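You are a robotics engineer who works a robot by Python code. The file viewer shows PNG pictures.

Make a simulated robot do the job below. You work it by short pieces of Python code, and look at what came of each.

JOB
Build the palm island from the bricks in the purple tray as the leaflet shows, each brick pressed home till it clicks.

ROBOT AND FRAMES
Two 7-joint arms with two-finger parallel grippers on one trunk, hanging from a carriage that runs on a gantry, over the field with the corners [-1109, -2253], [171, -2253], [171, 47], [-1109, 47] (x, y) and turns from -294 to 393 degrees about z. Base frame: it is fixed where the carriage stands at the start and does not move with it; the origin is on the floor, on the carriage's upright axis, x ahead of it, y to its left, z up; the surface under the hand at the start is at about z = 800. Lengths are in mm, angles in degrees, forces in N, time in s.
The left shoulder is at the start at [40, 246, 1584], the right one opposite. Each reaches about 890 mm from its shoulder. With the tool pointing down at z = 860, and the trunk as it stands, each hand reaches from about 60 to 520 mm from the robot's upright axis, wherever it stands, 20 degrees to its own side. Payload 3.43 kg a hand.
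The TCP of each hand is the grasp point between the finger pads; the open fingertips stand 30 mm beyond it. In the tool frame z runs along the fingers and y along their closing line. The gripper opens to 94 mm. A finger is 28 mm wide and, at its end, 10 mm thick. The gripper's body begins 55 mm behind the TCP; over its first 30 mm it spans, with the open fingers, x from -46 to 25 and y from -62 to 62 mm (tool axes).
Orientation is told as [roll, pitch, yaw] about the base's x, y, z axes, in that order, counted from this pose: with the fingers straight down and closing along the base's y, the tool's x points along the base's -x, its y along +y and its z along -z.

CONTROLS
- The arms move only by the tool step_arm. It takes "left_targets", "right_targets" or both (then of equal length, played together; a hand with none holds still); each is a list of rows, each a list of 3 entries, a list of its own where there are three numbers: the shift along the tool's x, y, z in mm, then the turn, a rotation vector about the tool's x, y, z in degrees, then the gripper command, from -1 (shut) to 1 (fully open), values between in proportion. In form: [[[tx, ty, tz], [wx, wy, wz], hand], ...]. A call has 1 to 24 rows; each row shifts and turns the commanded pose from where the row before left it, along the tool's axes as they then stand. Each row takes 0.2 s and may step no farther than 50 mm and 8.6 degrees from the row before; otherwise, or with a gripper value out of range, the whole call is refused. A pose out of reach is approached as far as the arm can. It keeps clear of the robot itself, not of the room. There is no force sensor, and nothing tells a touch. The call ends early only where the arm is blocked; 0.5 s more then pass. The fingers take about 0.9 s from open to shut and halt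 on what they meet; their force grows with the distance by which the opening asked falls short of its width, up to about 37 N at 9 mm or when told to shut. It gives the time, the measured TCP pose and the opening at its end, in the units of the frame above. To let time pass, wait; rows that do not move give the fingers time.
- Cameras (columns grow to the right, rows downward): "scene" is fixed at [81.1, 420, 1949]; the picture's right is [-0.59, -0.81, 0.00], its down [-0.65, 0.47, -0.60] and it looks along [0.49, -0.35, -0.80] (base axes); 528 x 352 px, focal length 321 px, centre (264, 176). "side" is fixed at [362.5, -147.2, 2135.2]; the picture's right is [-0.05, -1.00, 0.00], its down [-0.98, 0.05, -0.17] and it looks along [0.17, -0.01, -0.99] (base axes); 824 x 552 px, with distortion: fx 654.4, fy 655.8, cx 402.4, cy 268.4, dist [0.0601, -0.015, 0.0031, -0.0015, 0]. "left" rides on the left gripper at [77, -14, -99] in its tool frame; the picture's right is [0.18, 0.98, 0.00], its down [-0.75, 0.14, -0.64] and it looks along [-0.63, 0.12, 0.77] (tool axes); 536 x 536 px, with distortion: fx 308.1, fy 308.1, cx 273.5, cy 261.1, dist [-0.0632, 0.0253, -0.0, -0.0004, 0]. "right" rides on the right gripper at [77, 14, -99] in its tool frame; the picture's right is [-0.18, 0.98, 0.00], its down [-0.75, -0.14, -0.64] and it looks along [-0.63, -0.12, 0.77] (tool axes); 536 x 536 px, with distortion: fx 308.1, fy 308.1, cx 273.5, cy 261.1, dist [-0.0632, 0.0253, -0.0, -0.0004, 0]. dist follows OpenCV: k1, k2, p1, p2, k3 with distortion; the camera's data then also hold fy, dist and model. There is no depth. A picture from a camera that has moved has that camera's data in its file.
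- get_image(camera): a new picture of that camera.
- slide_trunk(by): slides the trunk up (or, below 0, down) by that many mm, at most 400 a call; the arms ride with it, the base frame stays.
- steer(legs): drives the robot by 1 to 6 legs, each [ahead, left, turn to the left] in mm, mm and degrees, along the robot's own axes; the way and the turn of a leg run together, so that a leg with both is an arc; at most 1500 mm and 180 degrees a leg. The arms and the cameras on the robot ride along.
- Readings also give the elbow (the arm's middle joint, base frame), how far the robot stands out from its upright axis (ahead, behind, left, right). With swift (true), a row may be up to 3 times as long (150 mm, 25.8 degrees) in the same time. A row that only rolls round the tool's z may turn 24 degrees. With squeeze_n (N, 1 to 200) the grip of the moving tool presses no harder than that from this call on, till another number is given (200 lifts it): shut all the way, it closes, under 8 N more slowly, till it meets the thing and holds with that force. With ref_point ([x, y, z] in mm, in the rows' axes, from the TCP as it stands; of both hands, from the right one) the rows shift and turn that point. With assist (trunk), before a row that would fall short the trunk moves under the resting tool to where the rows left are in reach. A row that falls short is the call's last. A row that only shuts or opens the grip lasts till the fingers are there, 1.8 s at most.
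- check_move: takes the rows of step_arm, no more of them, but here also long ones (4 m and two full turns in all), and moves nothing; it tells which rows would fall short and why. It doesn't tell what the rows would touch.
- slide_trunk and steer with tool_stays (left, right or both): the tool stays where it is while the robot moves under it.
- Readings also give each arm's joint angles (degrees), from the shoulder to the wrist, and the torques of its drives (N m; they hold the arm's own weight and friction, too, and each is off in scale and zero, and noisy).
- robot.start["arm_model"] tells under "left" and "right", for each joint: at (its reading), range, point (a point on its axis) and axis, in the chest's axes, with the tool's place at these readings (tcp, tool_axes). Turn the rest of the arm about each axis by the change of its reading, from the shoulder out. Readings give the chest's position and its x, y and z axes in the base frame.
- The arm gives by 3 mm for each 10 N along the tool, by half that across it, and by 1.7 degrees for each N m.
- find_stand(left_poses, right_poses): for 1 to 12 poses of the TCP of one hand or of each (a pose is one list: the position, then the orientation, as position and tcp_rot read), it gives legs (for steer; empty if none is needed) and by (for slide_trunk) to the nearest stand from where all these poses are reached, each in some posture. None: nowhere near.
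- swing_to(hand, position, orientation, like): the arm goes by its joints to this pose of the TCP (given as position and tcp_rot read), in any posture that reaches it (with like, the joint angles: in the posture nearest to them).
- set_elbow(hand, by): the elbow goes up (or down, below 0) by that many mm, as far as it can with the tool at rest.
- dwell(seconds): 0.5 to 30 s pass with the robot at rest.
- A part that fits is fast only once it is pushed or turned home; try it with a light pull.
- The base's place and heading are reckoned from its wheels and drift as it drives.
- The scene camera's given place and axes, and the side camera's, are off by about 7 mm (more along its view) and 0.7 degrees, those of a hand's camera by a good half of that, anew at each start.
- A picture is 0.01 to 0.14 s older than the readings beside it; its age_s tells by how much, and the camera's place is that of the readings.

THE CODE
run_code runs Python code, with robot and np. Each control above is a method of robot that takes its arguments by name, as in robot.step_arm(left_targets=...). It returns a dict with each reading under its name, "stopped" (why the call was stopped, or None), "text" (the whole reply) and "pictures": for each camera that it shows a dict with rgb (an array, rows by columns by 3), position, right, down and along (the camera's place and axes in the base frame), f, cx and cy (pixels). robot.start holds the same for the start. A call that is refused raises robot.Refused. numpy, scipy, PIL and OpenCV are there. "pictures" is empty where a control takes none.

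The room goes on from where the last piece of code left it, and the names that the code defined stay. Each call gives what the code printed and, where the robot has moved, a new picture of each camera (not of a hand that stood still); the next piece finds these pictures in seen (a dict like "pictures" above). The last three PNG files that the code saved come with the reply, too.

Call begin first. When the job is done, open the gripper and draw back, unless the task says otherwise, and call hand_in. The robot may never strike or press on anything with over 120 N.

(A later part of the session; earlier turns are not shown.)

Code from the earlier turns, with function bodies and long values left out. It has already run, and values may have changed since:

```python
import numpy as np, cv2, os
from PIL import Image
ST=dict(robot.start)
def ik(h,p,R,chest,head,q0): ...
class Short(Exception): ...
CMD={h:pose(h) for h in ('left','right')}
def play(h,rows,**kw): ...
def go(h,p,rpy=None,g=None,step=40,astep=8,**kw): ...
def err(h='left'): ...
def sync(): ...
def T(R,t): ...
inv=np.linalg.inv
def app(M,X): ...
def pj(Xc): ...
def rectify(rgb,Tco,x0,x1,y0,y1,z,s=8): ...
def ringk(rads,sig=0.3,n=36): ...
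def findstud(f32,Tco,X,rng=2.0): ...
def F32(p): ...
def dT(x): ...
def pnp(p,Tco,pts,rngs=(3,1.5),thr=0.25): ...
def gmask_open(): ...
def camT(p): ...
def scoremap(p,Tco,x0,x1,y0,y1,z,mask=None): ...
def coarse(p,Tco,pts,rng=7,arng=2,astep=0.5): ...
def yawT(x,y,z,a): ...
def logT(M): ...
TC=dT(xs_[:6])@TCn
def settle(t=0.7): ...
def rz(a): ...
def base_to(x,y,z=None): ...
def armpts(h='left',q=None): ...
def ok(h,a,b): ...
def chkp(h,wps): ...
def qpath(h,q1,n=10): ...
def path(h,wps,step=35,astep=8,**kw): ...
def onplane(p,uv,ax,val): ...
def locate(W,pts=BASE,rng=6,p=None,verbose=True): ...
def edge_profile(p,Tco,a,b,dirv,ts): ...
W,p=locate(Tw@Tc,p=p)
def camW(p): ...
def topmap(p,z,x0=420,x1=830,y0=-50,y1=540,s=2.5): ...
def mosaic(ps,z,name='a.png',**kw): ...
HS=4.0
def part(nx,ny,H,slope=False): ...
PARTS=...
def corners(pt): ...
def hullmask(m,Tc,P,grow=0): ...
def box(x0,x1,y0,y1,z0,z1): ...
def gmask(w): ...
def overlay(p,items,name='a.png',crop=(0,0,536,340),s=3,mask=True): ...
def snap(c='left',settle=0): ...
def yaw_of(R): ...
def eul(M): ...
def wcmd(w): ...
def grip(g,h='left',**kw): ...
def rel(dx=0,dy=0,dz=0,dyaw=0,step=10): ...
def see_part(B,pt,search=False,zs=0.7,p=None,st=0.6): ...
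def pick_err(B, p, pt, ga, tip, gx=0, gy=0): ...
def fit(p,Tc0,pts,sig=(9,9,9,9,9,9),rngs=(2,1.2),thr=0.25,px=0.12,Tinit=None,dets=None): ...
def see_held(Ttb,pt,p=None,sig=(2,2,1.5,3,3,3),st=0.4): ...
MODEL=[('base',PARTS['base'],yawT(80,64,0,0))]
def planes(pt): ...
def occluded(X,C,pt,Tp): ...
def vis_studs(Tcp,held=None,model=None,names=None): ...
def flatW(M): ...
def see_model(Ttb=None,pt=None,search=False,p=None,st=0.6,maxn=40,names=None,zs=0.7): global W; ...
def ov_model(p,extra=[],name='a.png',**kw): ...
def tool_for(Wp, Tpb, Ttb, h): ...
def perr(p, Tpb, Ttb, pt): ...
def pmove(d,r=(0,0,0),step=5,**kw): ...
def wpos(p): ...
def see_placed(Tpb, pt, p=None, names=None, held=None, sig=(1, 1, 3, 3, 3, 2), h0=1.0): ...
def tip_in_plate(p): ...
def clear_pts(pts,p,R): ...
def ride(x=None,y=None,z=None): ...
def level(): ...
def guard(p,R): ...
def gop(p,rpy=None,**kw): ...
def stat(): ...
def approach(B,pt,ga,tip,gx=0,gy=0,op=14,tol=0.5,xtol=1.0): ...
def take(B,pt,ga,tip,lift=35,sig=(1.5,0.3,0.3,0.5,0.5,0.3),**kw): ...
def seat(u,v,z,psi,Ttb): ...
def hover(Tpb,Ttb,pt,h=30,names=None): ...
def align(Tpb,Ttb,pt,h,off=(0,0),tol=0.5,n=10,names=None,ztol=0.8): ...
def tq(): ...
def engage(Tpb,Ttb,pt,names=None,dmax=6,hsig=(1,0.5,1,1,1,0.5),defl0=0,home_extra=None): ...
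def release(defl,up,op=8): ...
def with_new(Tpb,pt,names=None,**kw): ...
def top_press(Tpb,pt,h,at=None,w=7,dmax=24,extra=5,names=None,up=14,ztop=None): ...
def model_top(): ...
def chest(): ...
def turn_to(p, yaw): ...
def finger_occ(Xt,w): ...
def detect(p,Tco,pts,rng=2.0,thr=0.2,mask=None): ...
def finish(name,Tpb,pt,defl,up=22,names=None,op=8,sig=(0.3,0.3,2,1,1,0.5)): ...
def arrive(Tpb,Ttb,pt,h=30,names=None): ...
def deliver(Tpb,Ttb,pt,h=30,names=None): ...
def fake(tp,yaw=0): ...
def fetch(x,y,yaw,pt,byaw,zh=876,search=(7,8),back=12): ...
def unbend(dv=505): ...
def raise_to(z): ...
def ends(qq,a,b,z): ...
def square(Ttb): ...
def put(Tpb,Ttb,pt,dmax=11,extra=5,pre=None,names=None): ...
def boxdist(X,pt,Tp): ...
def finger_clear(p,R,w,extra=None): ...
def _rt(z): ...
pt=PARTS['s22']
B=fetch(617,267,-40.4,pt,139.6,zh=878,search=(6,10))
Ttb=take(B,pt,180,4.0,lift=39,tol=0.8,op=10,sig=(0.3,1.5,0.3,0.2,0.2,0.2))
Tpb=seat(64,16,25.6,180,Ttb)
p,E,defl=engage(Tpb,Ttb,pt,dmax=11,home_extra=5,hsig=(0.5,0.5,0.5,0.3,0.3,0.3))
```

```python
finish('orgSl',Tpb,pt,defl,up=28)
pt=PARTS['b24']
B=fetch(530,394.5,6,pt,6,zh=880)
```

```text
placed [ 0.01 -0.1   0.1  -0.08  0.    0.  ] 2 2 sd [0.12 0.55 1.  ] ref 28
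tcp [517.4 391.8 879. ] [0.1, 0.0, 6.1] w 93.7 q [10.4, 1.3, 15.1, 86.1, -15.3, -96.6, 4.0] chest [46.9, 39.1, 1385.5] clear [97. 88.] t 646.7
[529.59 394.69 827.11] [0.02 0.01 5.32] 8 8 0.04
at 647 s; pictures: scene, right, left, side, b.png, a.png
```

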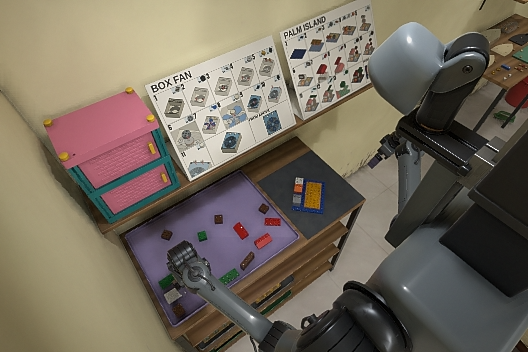

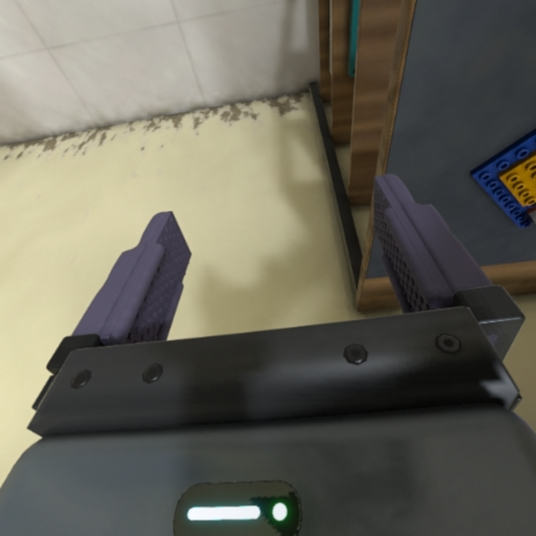

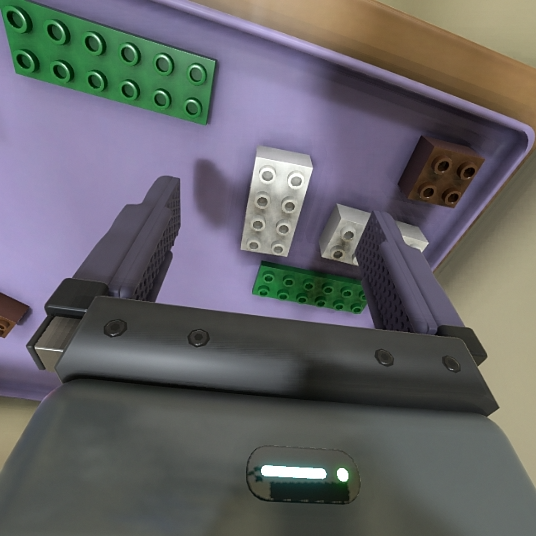

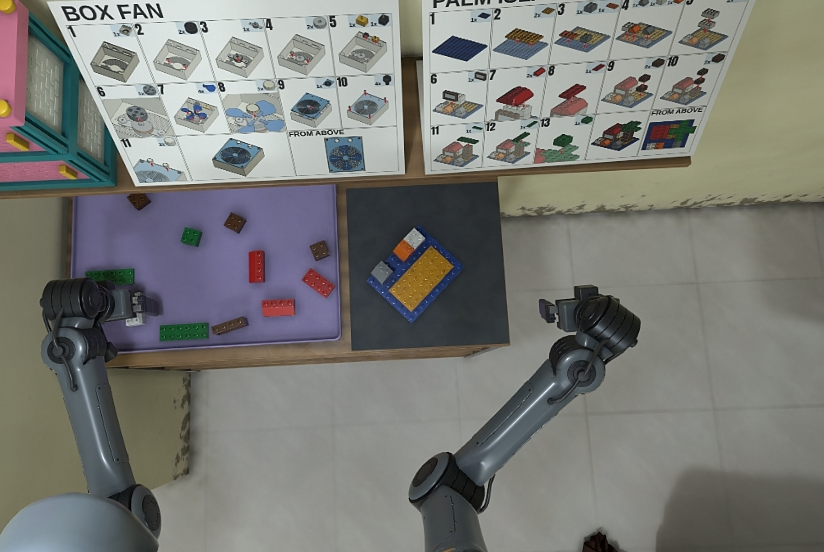

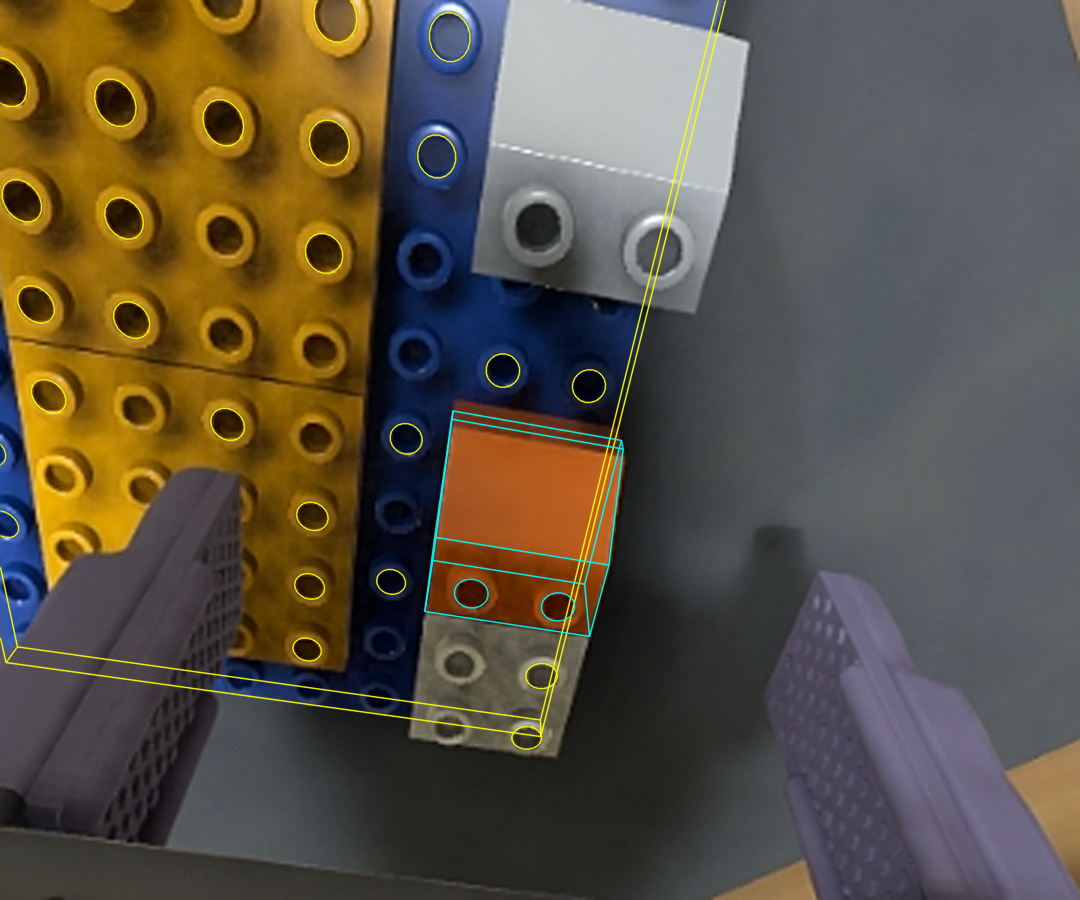

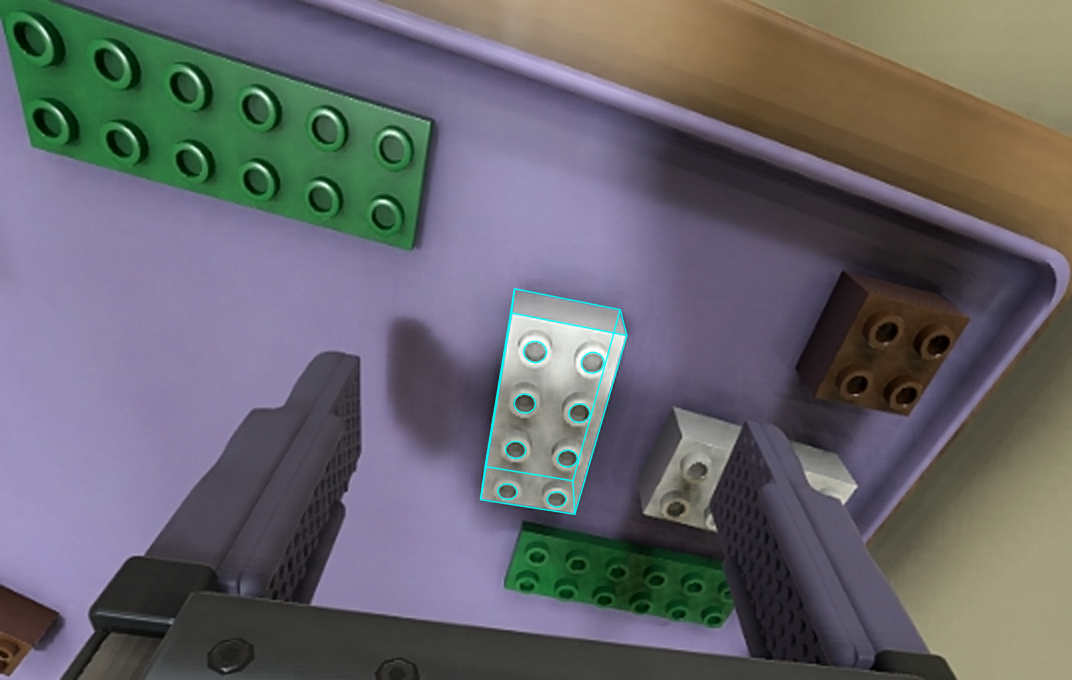

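```python
def asq(q):
    qq=dict(fake([0,0,0]));M=camW(q);qq.update(position=M[:3,3],right=M[:3,0],down=M[:3,1],along=M[:3,2]);return qq
qq=asq(snap())
print('brn4',ends(qq,(442,165),(452,198),827.2),ends(qq,(442,165),(468,171),827.2),'whA end',ends(qq,(348,234),(337,254),827.2),'grnP1',ends(qq,(264,291),(356,310),814.4))
Ttb=take(B,pt,0,6.0,lift=42,tol=0.7,op=10,sig=(1.5,0.3,0.3,0.2,0.2,0.2));stat()
Image.open('a.png').save('b.png')
Tpb=seat(48,96,25.6,180,Ttb);print(eul(Tpb))
p=deliver(Tpb,Ttb,pt,h=28)
```

```text
brn4 (array([480.7, 481.4, 827.2]), np.float64(49.5), np.float64(23.4)) (array([472.4, 480.5, 827.2]), np.float64(95.2), np.float64(16.0)) whA end (array([537.1, 443. , 827.2]), np.float64(-0.3), np.float64(16.5)) grnP1 (array([604.2, 449.2, 814.4]), np.float64(90.0), np.float64(79.3))
 tip 29.2 d [ 12.18   2.89 -15.84] -0.79 8 8 0.05 z 803.96
 tip 9.0 d [ -0.57   0.52 -19.48] 0.12 8 8 0.07 z 803.82
 tip 6.0 d [ 0.13  0.71 -3.57] 0.14 8 8 0.04 z 803.53
 tip 6.0 d [ 1.12  0.17 -0.65] 0.07 8 8 0.06 z 804.25
 tip 6.0 d [-0.27 -0.07 -0.7 ] 0.03 8 8 0.03 z 803.5
 tip 6.0 d [-0.23 -0.14  0.21] 0.03 8 8 0.09 z 803.61
before [ 0.25 -0.05 12.59]
held: pos [ 0.33  0.03 12.59] rot [-0.3  -0.17 -0.12] w 30.6 8 8 0.04 sd [0.11 0.03 0.17 0.16 0.13 0.06]
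held: pos [ 0.31  0.04 12.61] rot [-0.28 -0.16 -0.11] w 30.6 8 8 0.08 sd [0.11 0.03 0.17 0.16 0.13 0.06]
tcp [530.5 395.1 881.7] [0.2, 0.0, 5.8] w 30.6 q [12.5, 1.9, 14.9, 83.7, -14.9, -96.5, 3.5] chest [46.9, 39.1, 1385.5] clear [85. 85.] t 661.1
[  0.   0. 180.]
tcp [ 574.9 -218.5  878. ] [0.0, -0.2, -45.9] w 30.6 q [12.2, -0.9, 3.8, 80.6, -32.8, -93.0, -17.9] chest [86.2, -451.5, 1406.1] clear [ 40. 688.] t 670.4
model 36 37 0.21 [ 574.01 -172.98  812.7 ] [  0.14  -0.08 134.16]
E [-1.06 -0.78 27.26  0.13  0.34 -0.17]
at 671 s; pictures: scene, right, left, side, b.png, a.png
```

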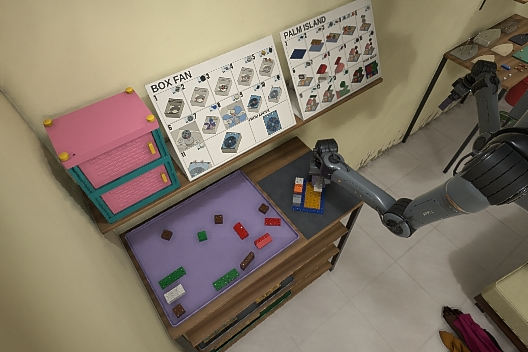

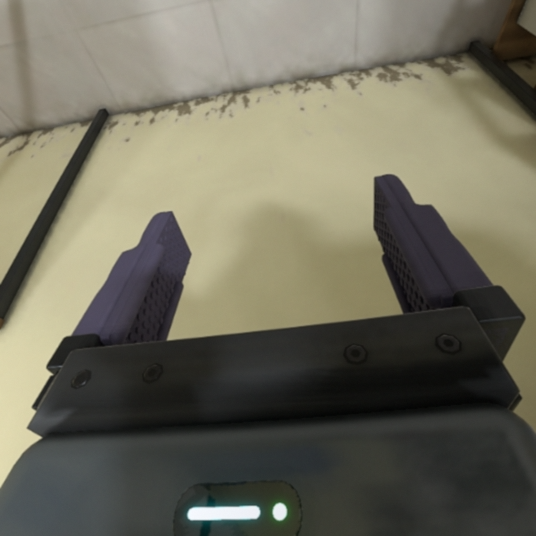

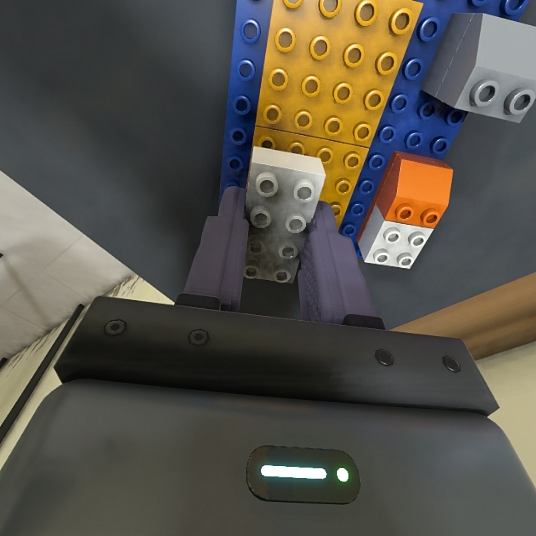

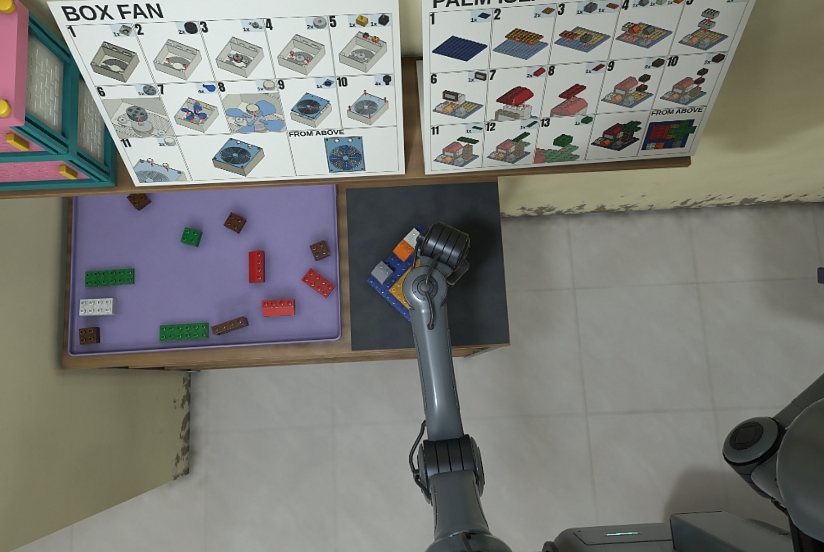

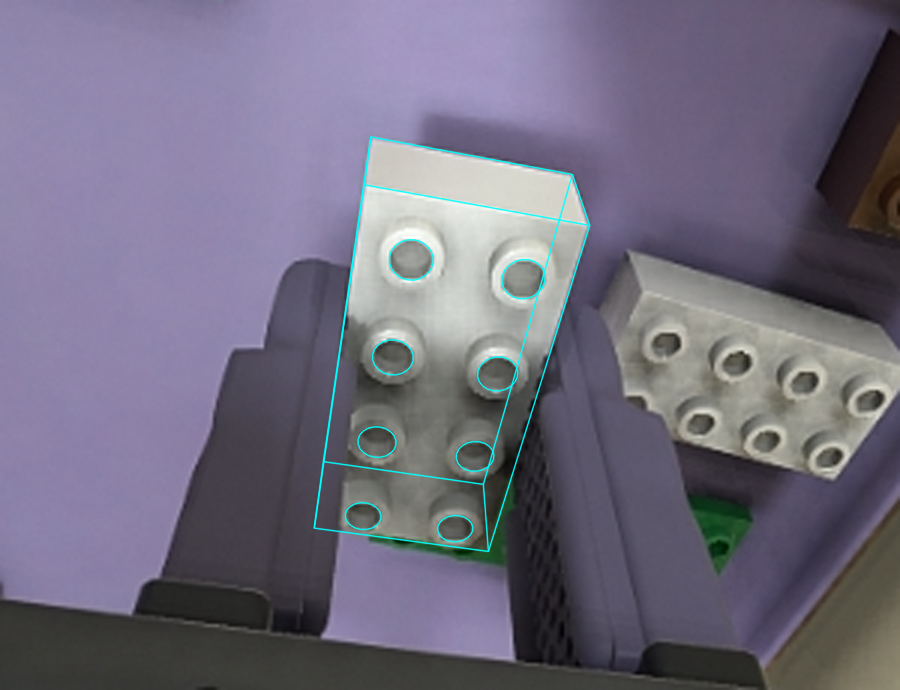

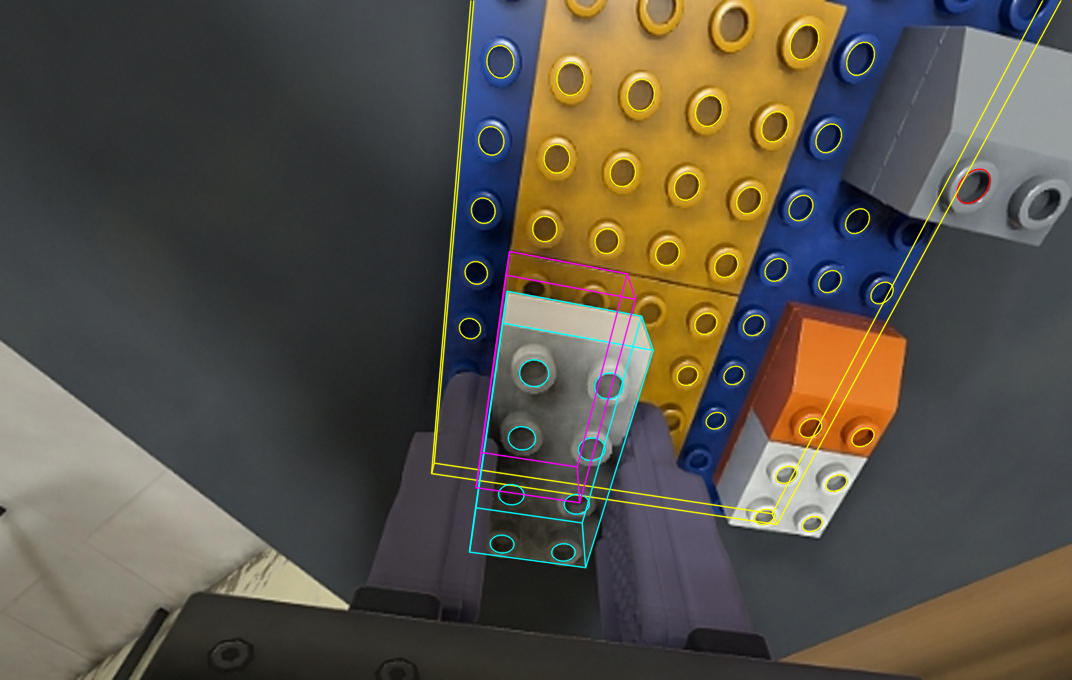

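```python
def audit(p,ref=('base','Y1','Y2'),held=None,sig=(0.05,0.05,2,0.1,0.1,0.1)):
    Tcp=p['Tcp'];hd=None if held is None else (held[0],inv(Tcp)@inv(TC)@held[1])
    X=vis_studs(Tcp,hd,names=ref)
    Tcp,inf=fit(p,Tcp,X,sig=(5,5,5,1,1,1),rngs=(1.5,),thr=0.3);print('ref',inf['good'],inf['n'],inf['med'],inf['sd'])
    for nm,pt_,Tp in MODEL:
        X=vis_studs(Tcp,hd,names=[nm])
        if len(X)==0: continue
        try: Tc,inf=fit(p,Tcp,X,sig=sig,rngs=(2,),thr=0.3)
        except Short: continue
        r=inf['uv']-pj(app(Tcp,inf['X']))
        print(nm,'n',inf['n'],'dh %.2f +-%.2f'%(inf['x'][2],inf['sd'][2]),'res px',np.median(r,0),'after',inf['med'])
audit(p,held=(pt,Ttb))
```

```text
ref 30 30 0.13 [0.01 0.02 0.06 0.07 0.07 0.02]
base n 15 dh -0.02 +-0.07 res px [-0.   -0.08] after 0.12
Y1 n 2 dh 0.15 +-0.15 res px [0.04 0.12] after 0.03
Y2 n 13 dh -0.06 +-0.10 res px [0.01 0.06] after 0.06
grySl n 1 dh 0.30 +-0.11 res px [0.39 0.2 ] after 0.01
wh2 n 4 dh 0.61 +-0.07 res px [0.35 0.61] after 0.07
orgSl n 2 dh 0.51 +-0.09 res px [0.4  0.44] after 0.06
at 671 s; pictures: none, as the robot has not moved
```

```python
p,E,defl=put(Tpb,Ttb,pt,dmax=13,extra=4)
```

```text
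al [-1.11 -0.77 27.11  0.19  0.18 -0.16] 22 22
 al [ 1.63 -0.28  5.64  0.16  0.19  0.31] 23 23
 al [ 0.15 -0.13  5.54  0.13  0.21  0.3 ] 21 21
 en [-0.27  0.03  3.51  0.16  0.34  0.12] hand h 3.48 defl 0.2 tq -0.4 22 8
 en [-0.35  0.01  2.99  0.31  0.31 -0.01] hand h 3.03 defl 2.2 tq -1.6 22 8
 en [-0.32 -0.01  2.8   0.25  0.34 -0.02] hand h 2.80 defl 4.5 tq -3.4 22 8
 en [-0.29 -0.01  2.21  0.41  0.08 -0.01] hand h 2.21 defl 6.4 tq -5.5 21 8
 en [-0.33  0.    0.64  0.15  0.22 -0.01] hand h 0.63 defl 7.3 tq -5.7 24 8
 en [-0.35 -0.01 -0.34  0.21  0.14  0.01] hand h -0.34 defl 8.9 tq -6.6 24 8
 en [-0.38 -0.01 -0.39  0.21  0.17 -0.01] hand h -0.39 defl 11.3 tq -8.2 23 8
 en [-0.44  0.   -0.47  0.28  0.22 -0.02] hand h -0.44 defl 13.1 tq -9.5 24 8
at 686 s; pictures: scene, left, side
```

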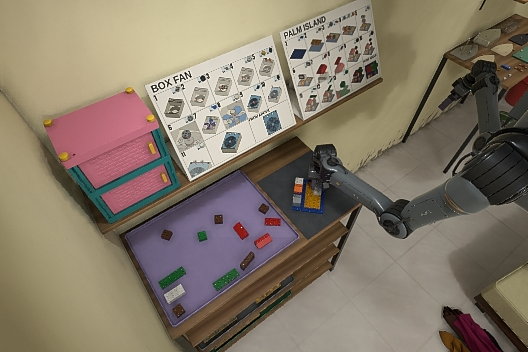

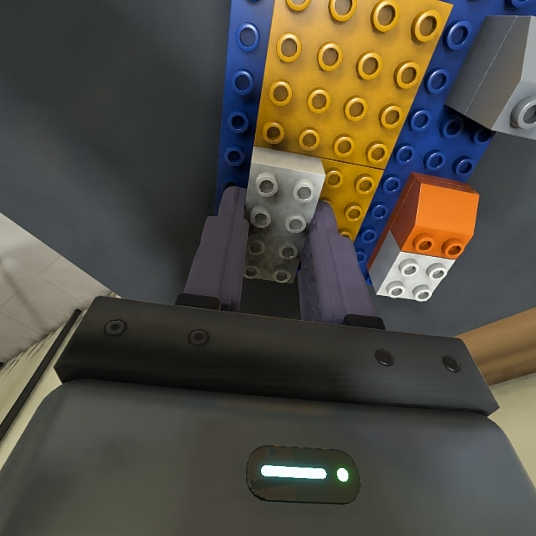

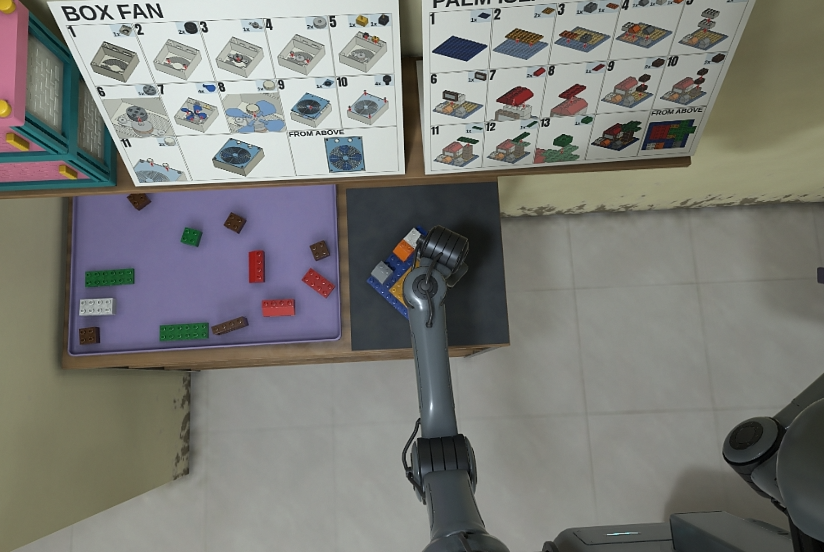

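```python
finish('whB',Tpb,pt,defl,up=28)
B=fetch(537,467,90,pt,90,zh=880)
```

```text
placed [-0.01  0.03  0.11 -0.01 -0.02  0.04] 8 8 sd [0.1  0.33 0.17] ref 30
tcp [535.8 458.3 878.5] [-0.3, -0.1, 90.1] w 93.9 q [14.9, 5.8, 13.5, 79.1, 23.0, -95.1, 51.1] chest [51.3, 38.2, 1385.8] clear [80. 40.] t 705.8
[538.02 469.85 827.77] [-0.02 -0.04 89.73] 8 8 0.04
at 706 s; pictures: scene, right, left, side, b.png, a.png
```

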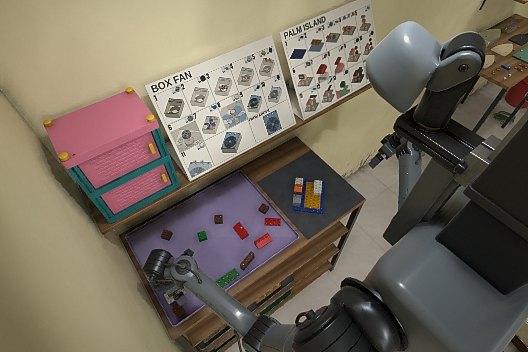

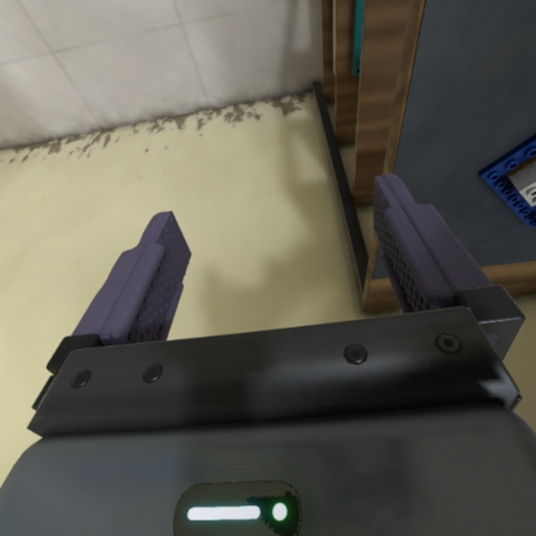

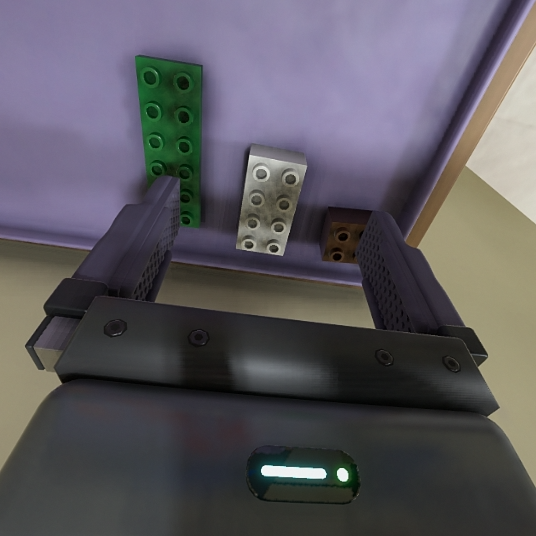

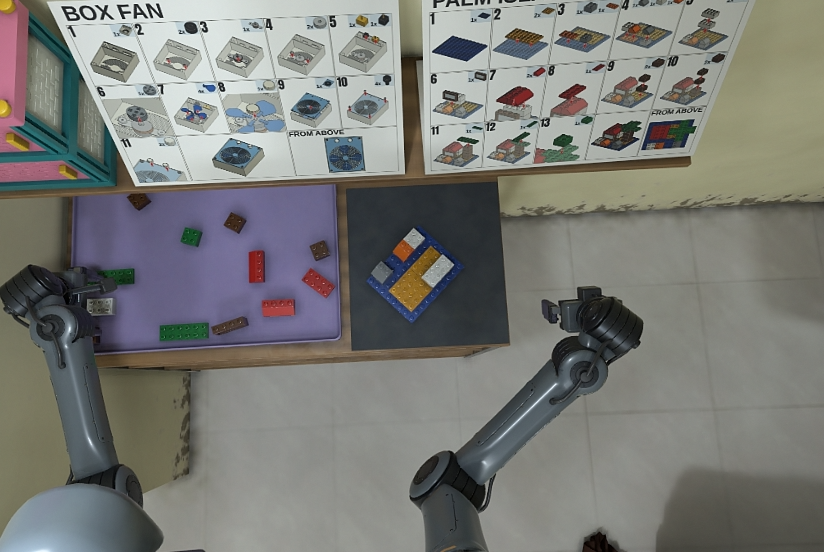

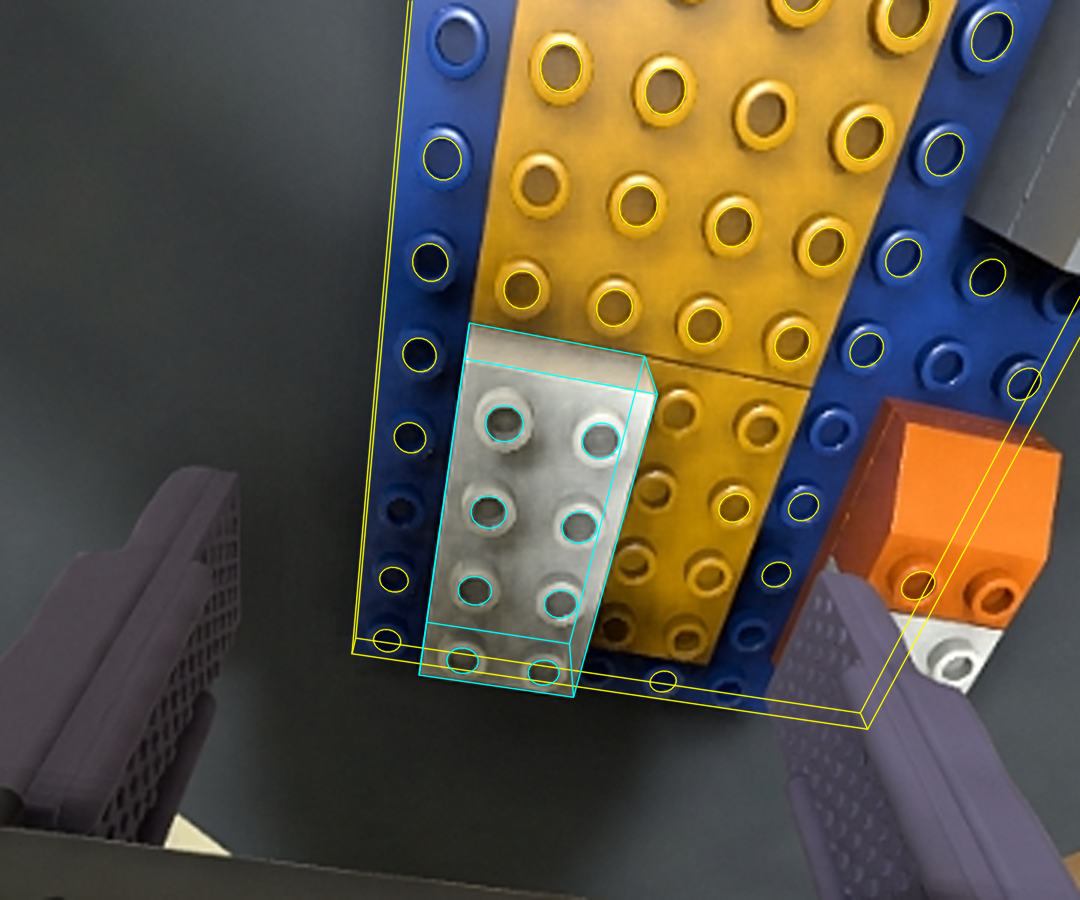

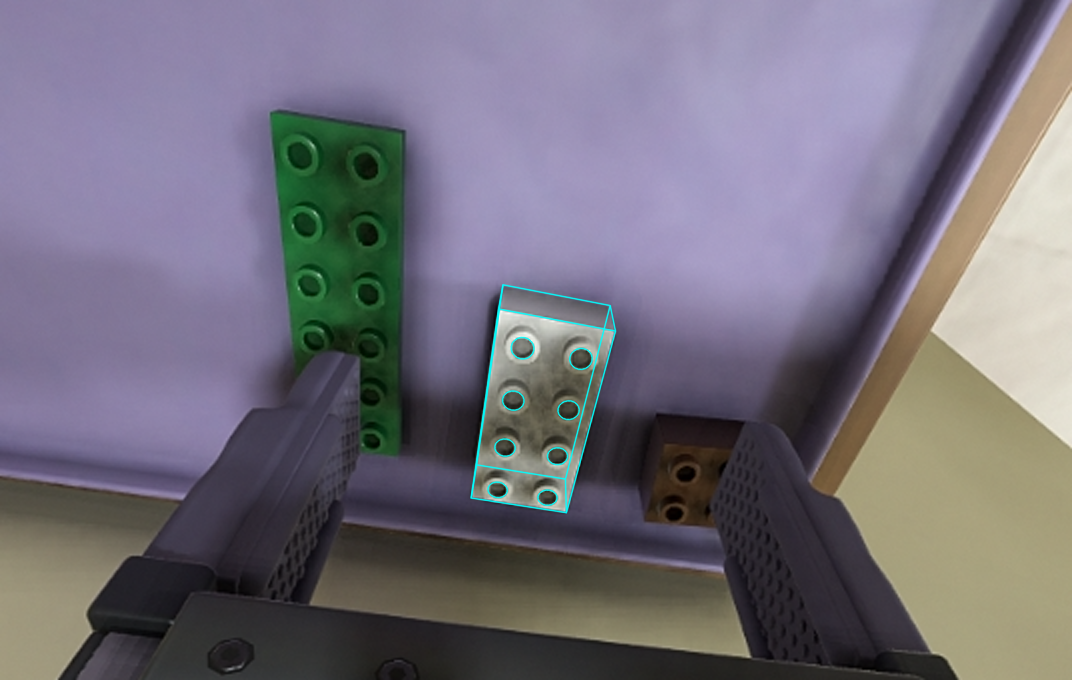

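```python
Ttb=take(B,pt,0,5.0,lift=42,tol=0.8,op=10,sig=(1.5,0.3,0.3,0.2,0.2,0.2));stat()
Image.open('a.png').save('b.png')
gop(CMD['left'][0]+[0,-120,0],step=20)
Tpb=seat(48,96,44.8,180,Ttb);print(eul(Tpb))
p=deliver(Tpb,Ttb,pt,h=22)
```

```text
tip 29.2 d [  1.95  11.4  -14.57] -0.39 8 8 0.06 z 804.73
 tip 8.0 d [ -1.28   0.81 -21.34] 0.09 8 8 0.08 z 804.16
 tip 5.0 d [ 0.87  0.77 -3.96] 0.1 8 8 0.12 z 805.04
 tip 5.0 d [-0.12 -1.2   0.42] 0.05 8 8 0.1 z 802.92
 tip 5.0 d [-0.1  -1.14  0.42] 0.07 8 8 0.1 z 802.82
 tip 5.0 d [ 0.48 -0.21  0.45] -0.45 8 8 0.13 z 804.25
before [ 0.22 -0.55 11.36]
held: pos [ 0.24  0.1  11.25] rot [ 0.04 -0.05  0.37] w 30.7 8 8 0.1 sd [0.11 0.03 0.17 0.16 0.13 0.06]
held: pos [ 0.24  0.13 11.26] rot [ 0.04 -0.04  0.37] w 30.7 8 8 0.07 sd [0.11 0.03 0.17 0.16 0.13 0.06]
tcp [537.9 468.6 880.6] [-0.2, 0.0, 90.0] w 30.7 q [16.1, 6.4, 14.7, 77.8, 22.9, -95.2, 50.0] chest [51.3, 38.2, 1385.8] clear [77. 27.] t 720.2
[  0.   0. 180.]
tcp [ 574.9 -219.8  887.2] [0.0, -0.3, -46.0] w 30.7 q [11.3, -2.5, 3.0, 84.0, -29.1, -95.7, -21.2] chest [88.7, -443.7, 1400.1] clear [ 42. 690.] t 732.7
model 37 37 0.22 [ 575.18 -172.22  812.76] [  0.08  -0.09 134.57]
E [-1.38  1.43 18.38 -0.12  0.42 -0.2 ]
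at 733 s; pictures: scene, right, left, side, b.png, a.png
```

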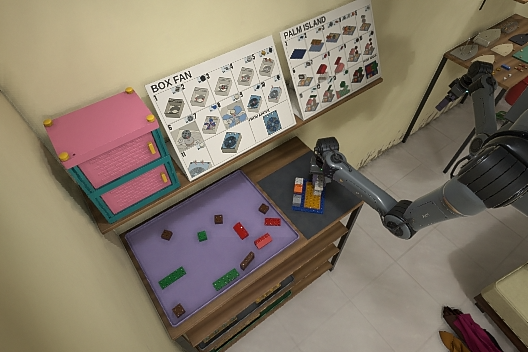

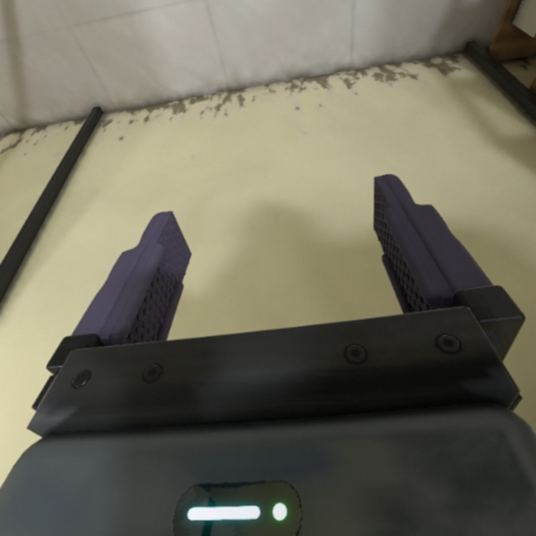

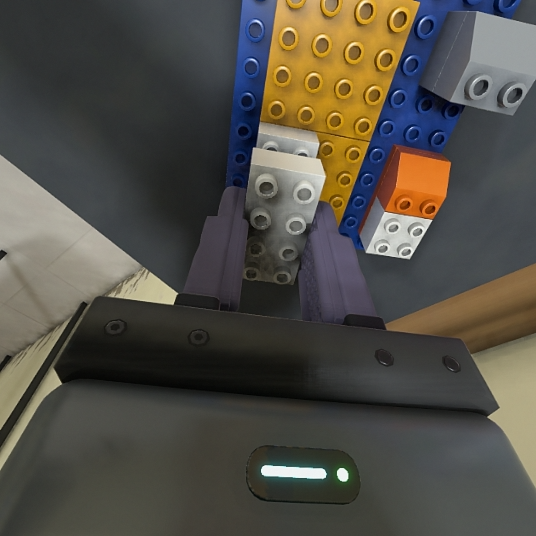

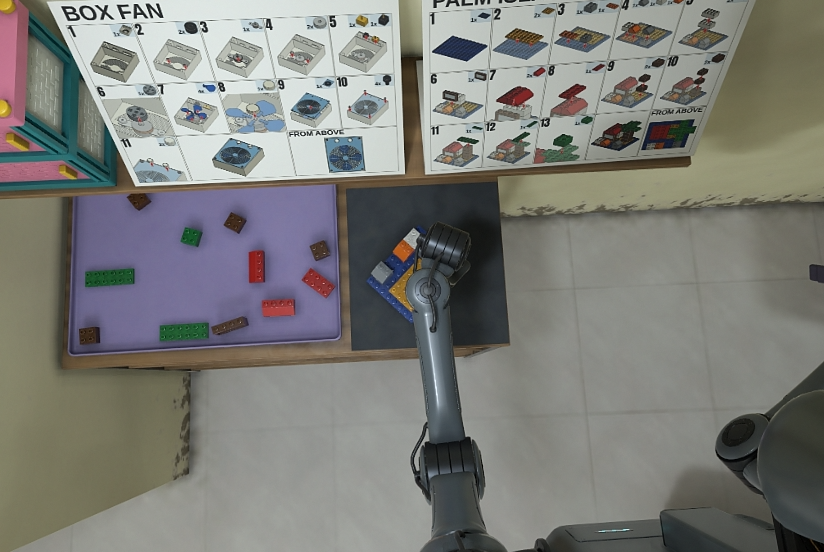

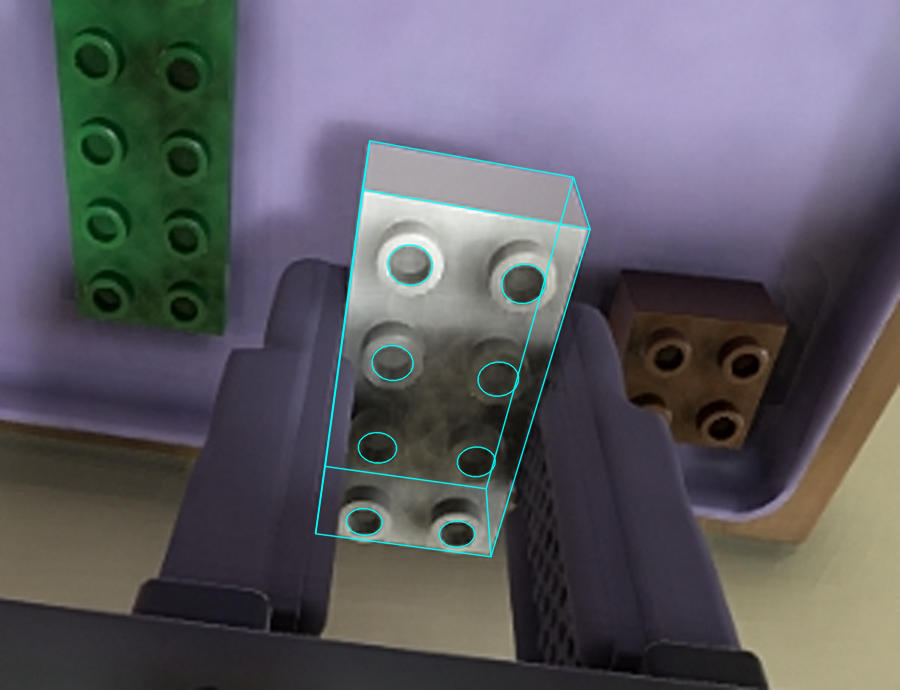

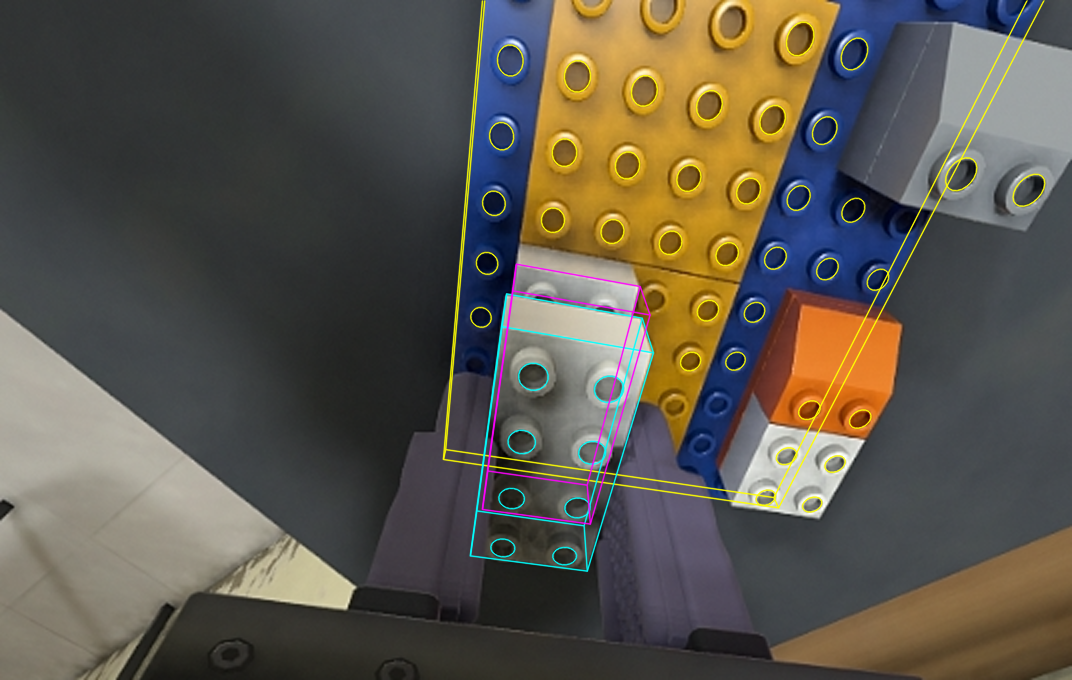

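```python
p,E,defl=put(Tpb,Ttb,pt,dmax=13,extra=4)
```

```text
al [-1.53  1.4  18.3  -0.08  0.27 -0.22] 22 22
 al [ 0.44 -0.95  6.61 -0.03  0.26 -0.21] 22 22
 al [ 0.25  0.14  5.57 -0.06  0.25  0.3 ] 24 24
 en [-0.2  -0.12  3.72  0.18  0.4   0.28] hand h 3.66 defl 0.4 tq -0.4 22 8
 en [-0.24 -0.03  3.28  0.25  0.35  0.13] hand h 3.22 defl 2.4 tq -2.0 22 8
 en [-0.22 -0.06  2.95  0.22  0.1   0.08] hand h 2.84 defl 4.5 tq -3.9 23 8
 en [-0.26 -0.1   2.66  0.31  0.2   0.05] hand h 2.61 defl 6.8 tq -5.5 22 8
 en [-0.2  -0.08  0.07  0.16  0.13  0.11] hand h 0.00 defl 6.7 tq -5.4 22 8
 en [-0.19 -0.08 -0.06  0.21 -0.06  0.12] hand h -0.18 defl 9.0 tq -8.2 22 8
 en [-0.24 -0.08 -0.1   0.26  0.04  0.08] hand h -0.15 defl 11.0 tq -8.9 22 8
at 746 s; pictures: scene, left, side
```

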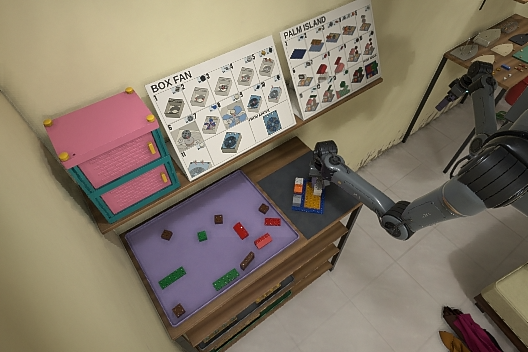

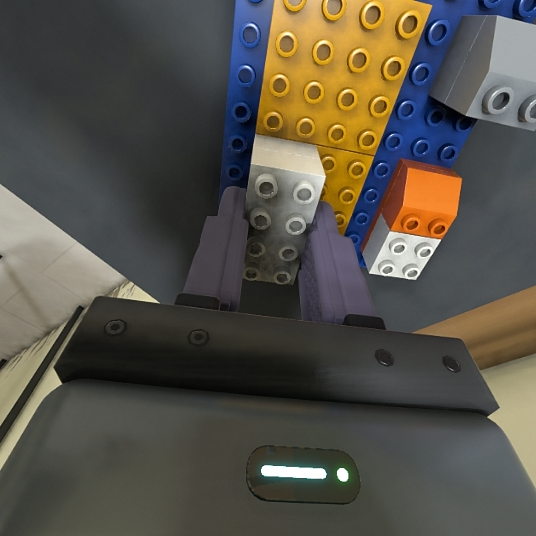

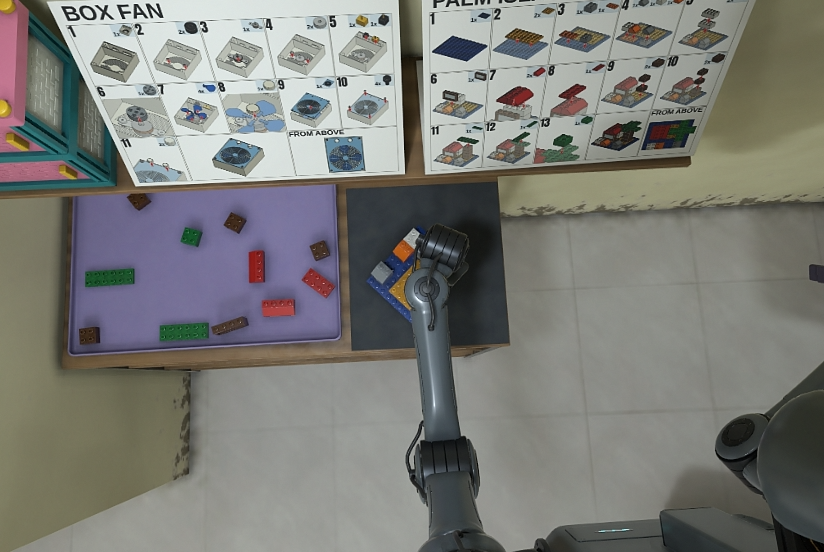

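```python
finish('whA',Tpb,pt,defl,up=28)
pt=PARTS['win']
B=fetch(484,204.5,16.4,pt,106.4,zh=897,back=5)
```

```text
placed [-0.02  0.03  0.16  0.18  0.05  0.02] 8 8 sd [0.1  0.32 0.16] ref 29
tcp [477.4 202.1 896.3] [0.1, 0.0, 16.3] w 93.7 q [8.7, -0.4, -1.6, 88.5, -2.0, -97.2, 18.4] chest [0.2, -41.9, 1401.9] clear [137. 272.] t 760.8
[484.07 203.75 846.41] [  0.     0.   106.06] 4 4 0.05
at 761 s; pictures: scene, right, left, side, b.png, a.png
```

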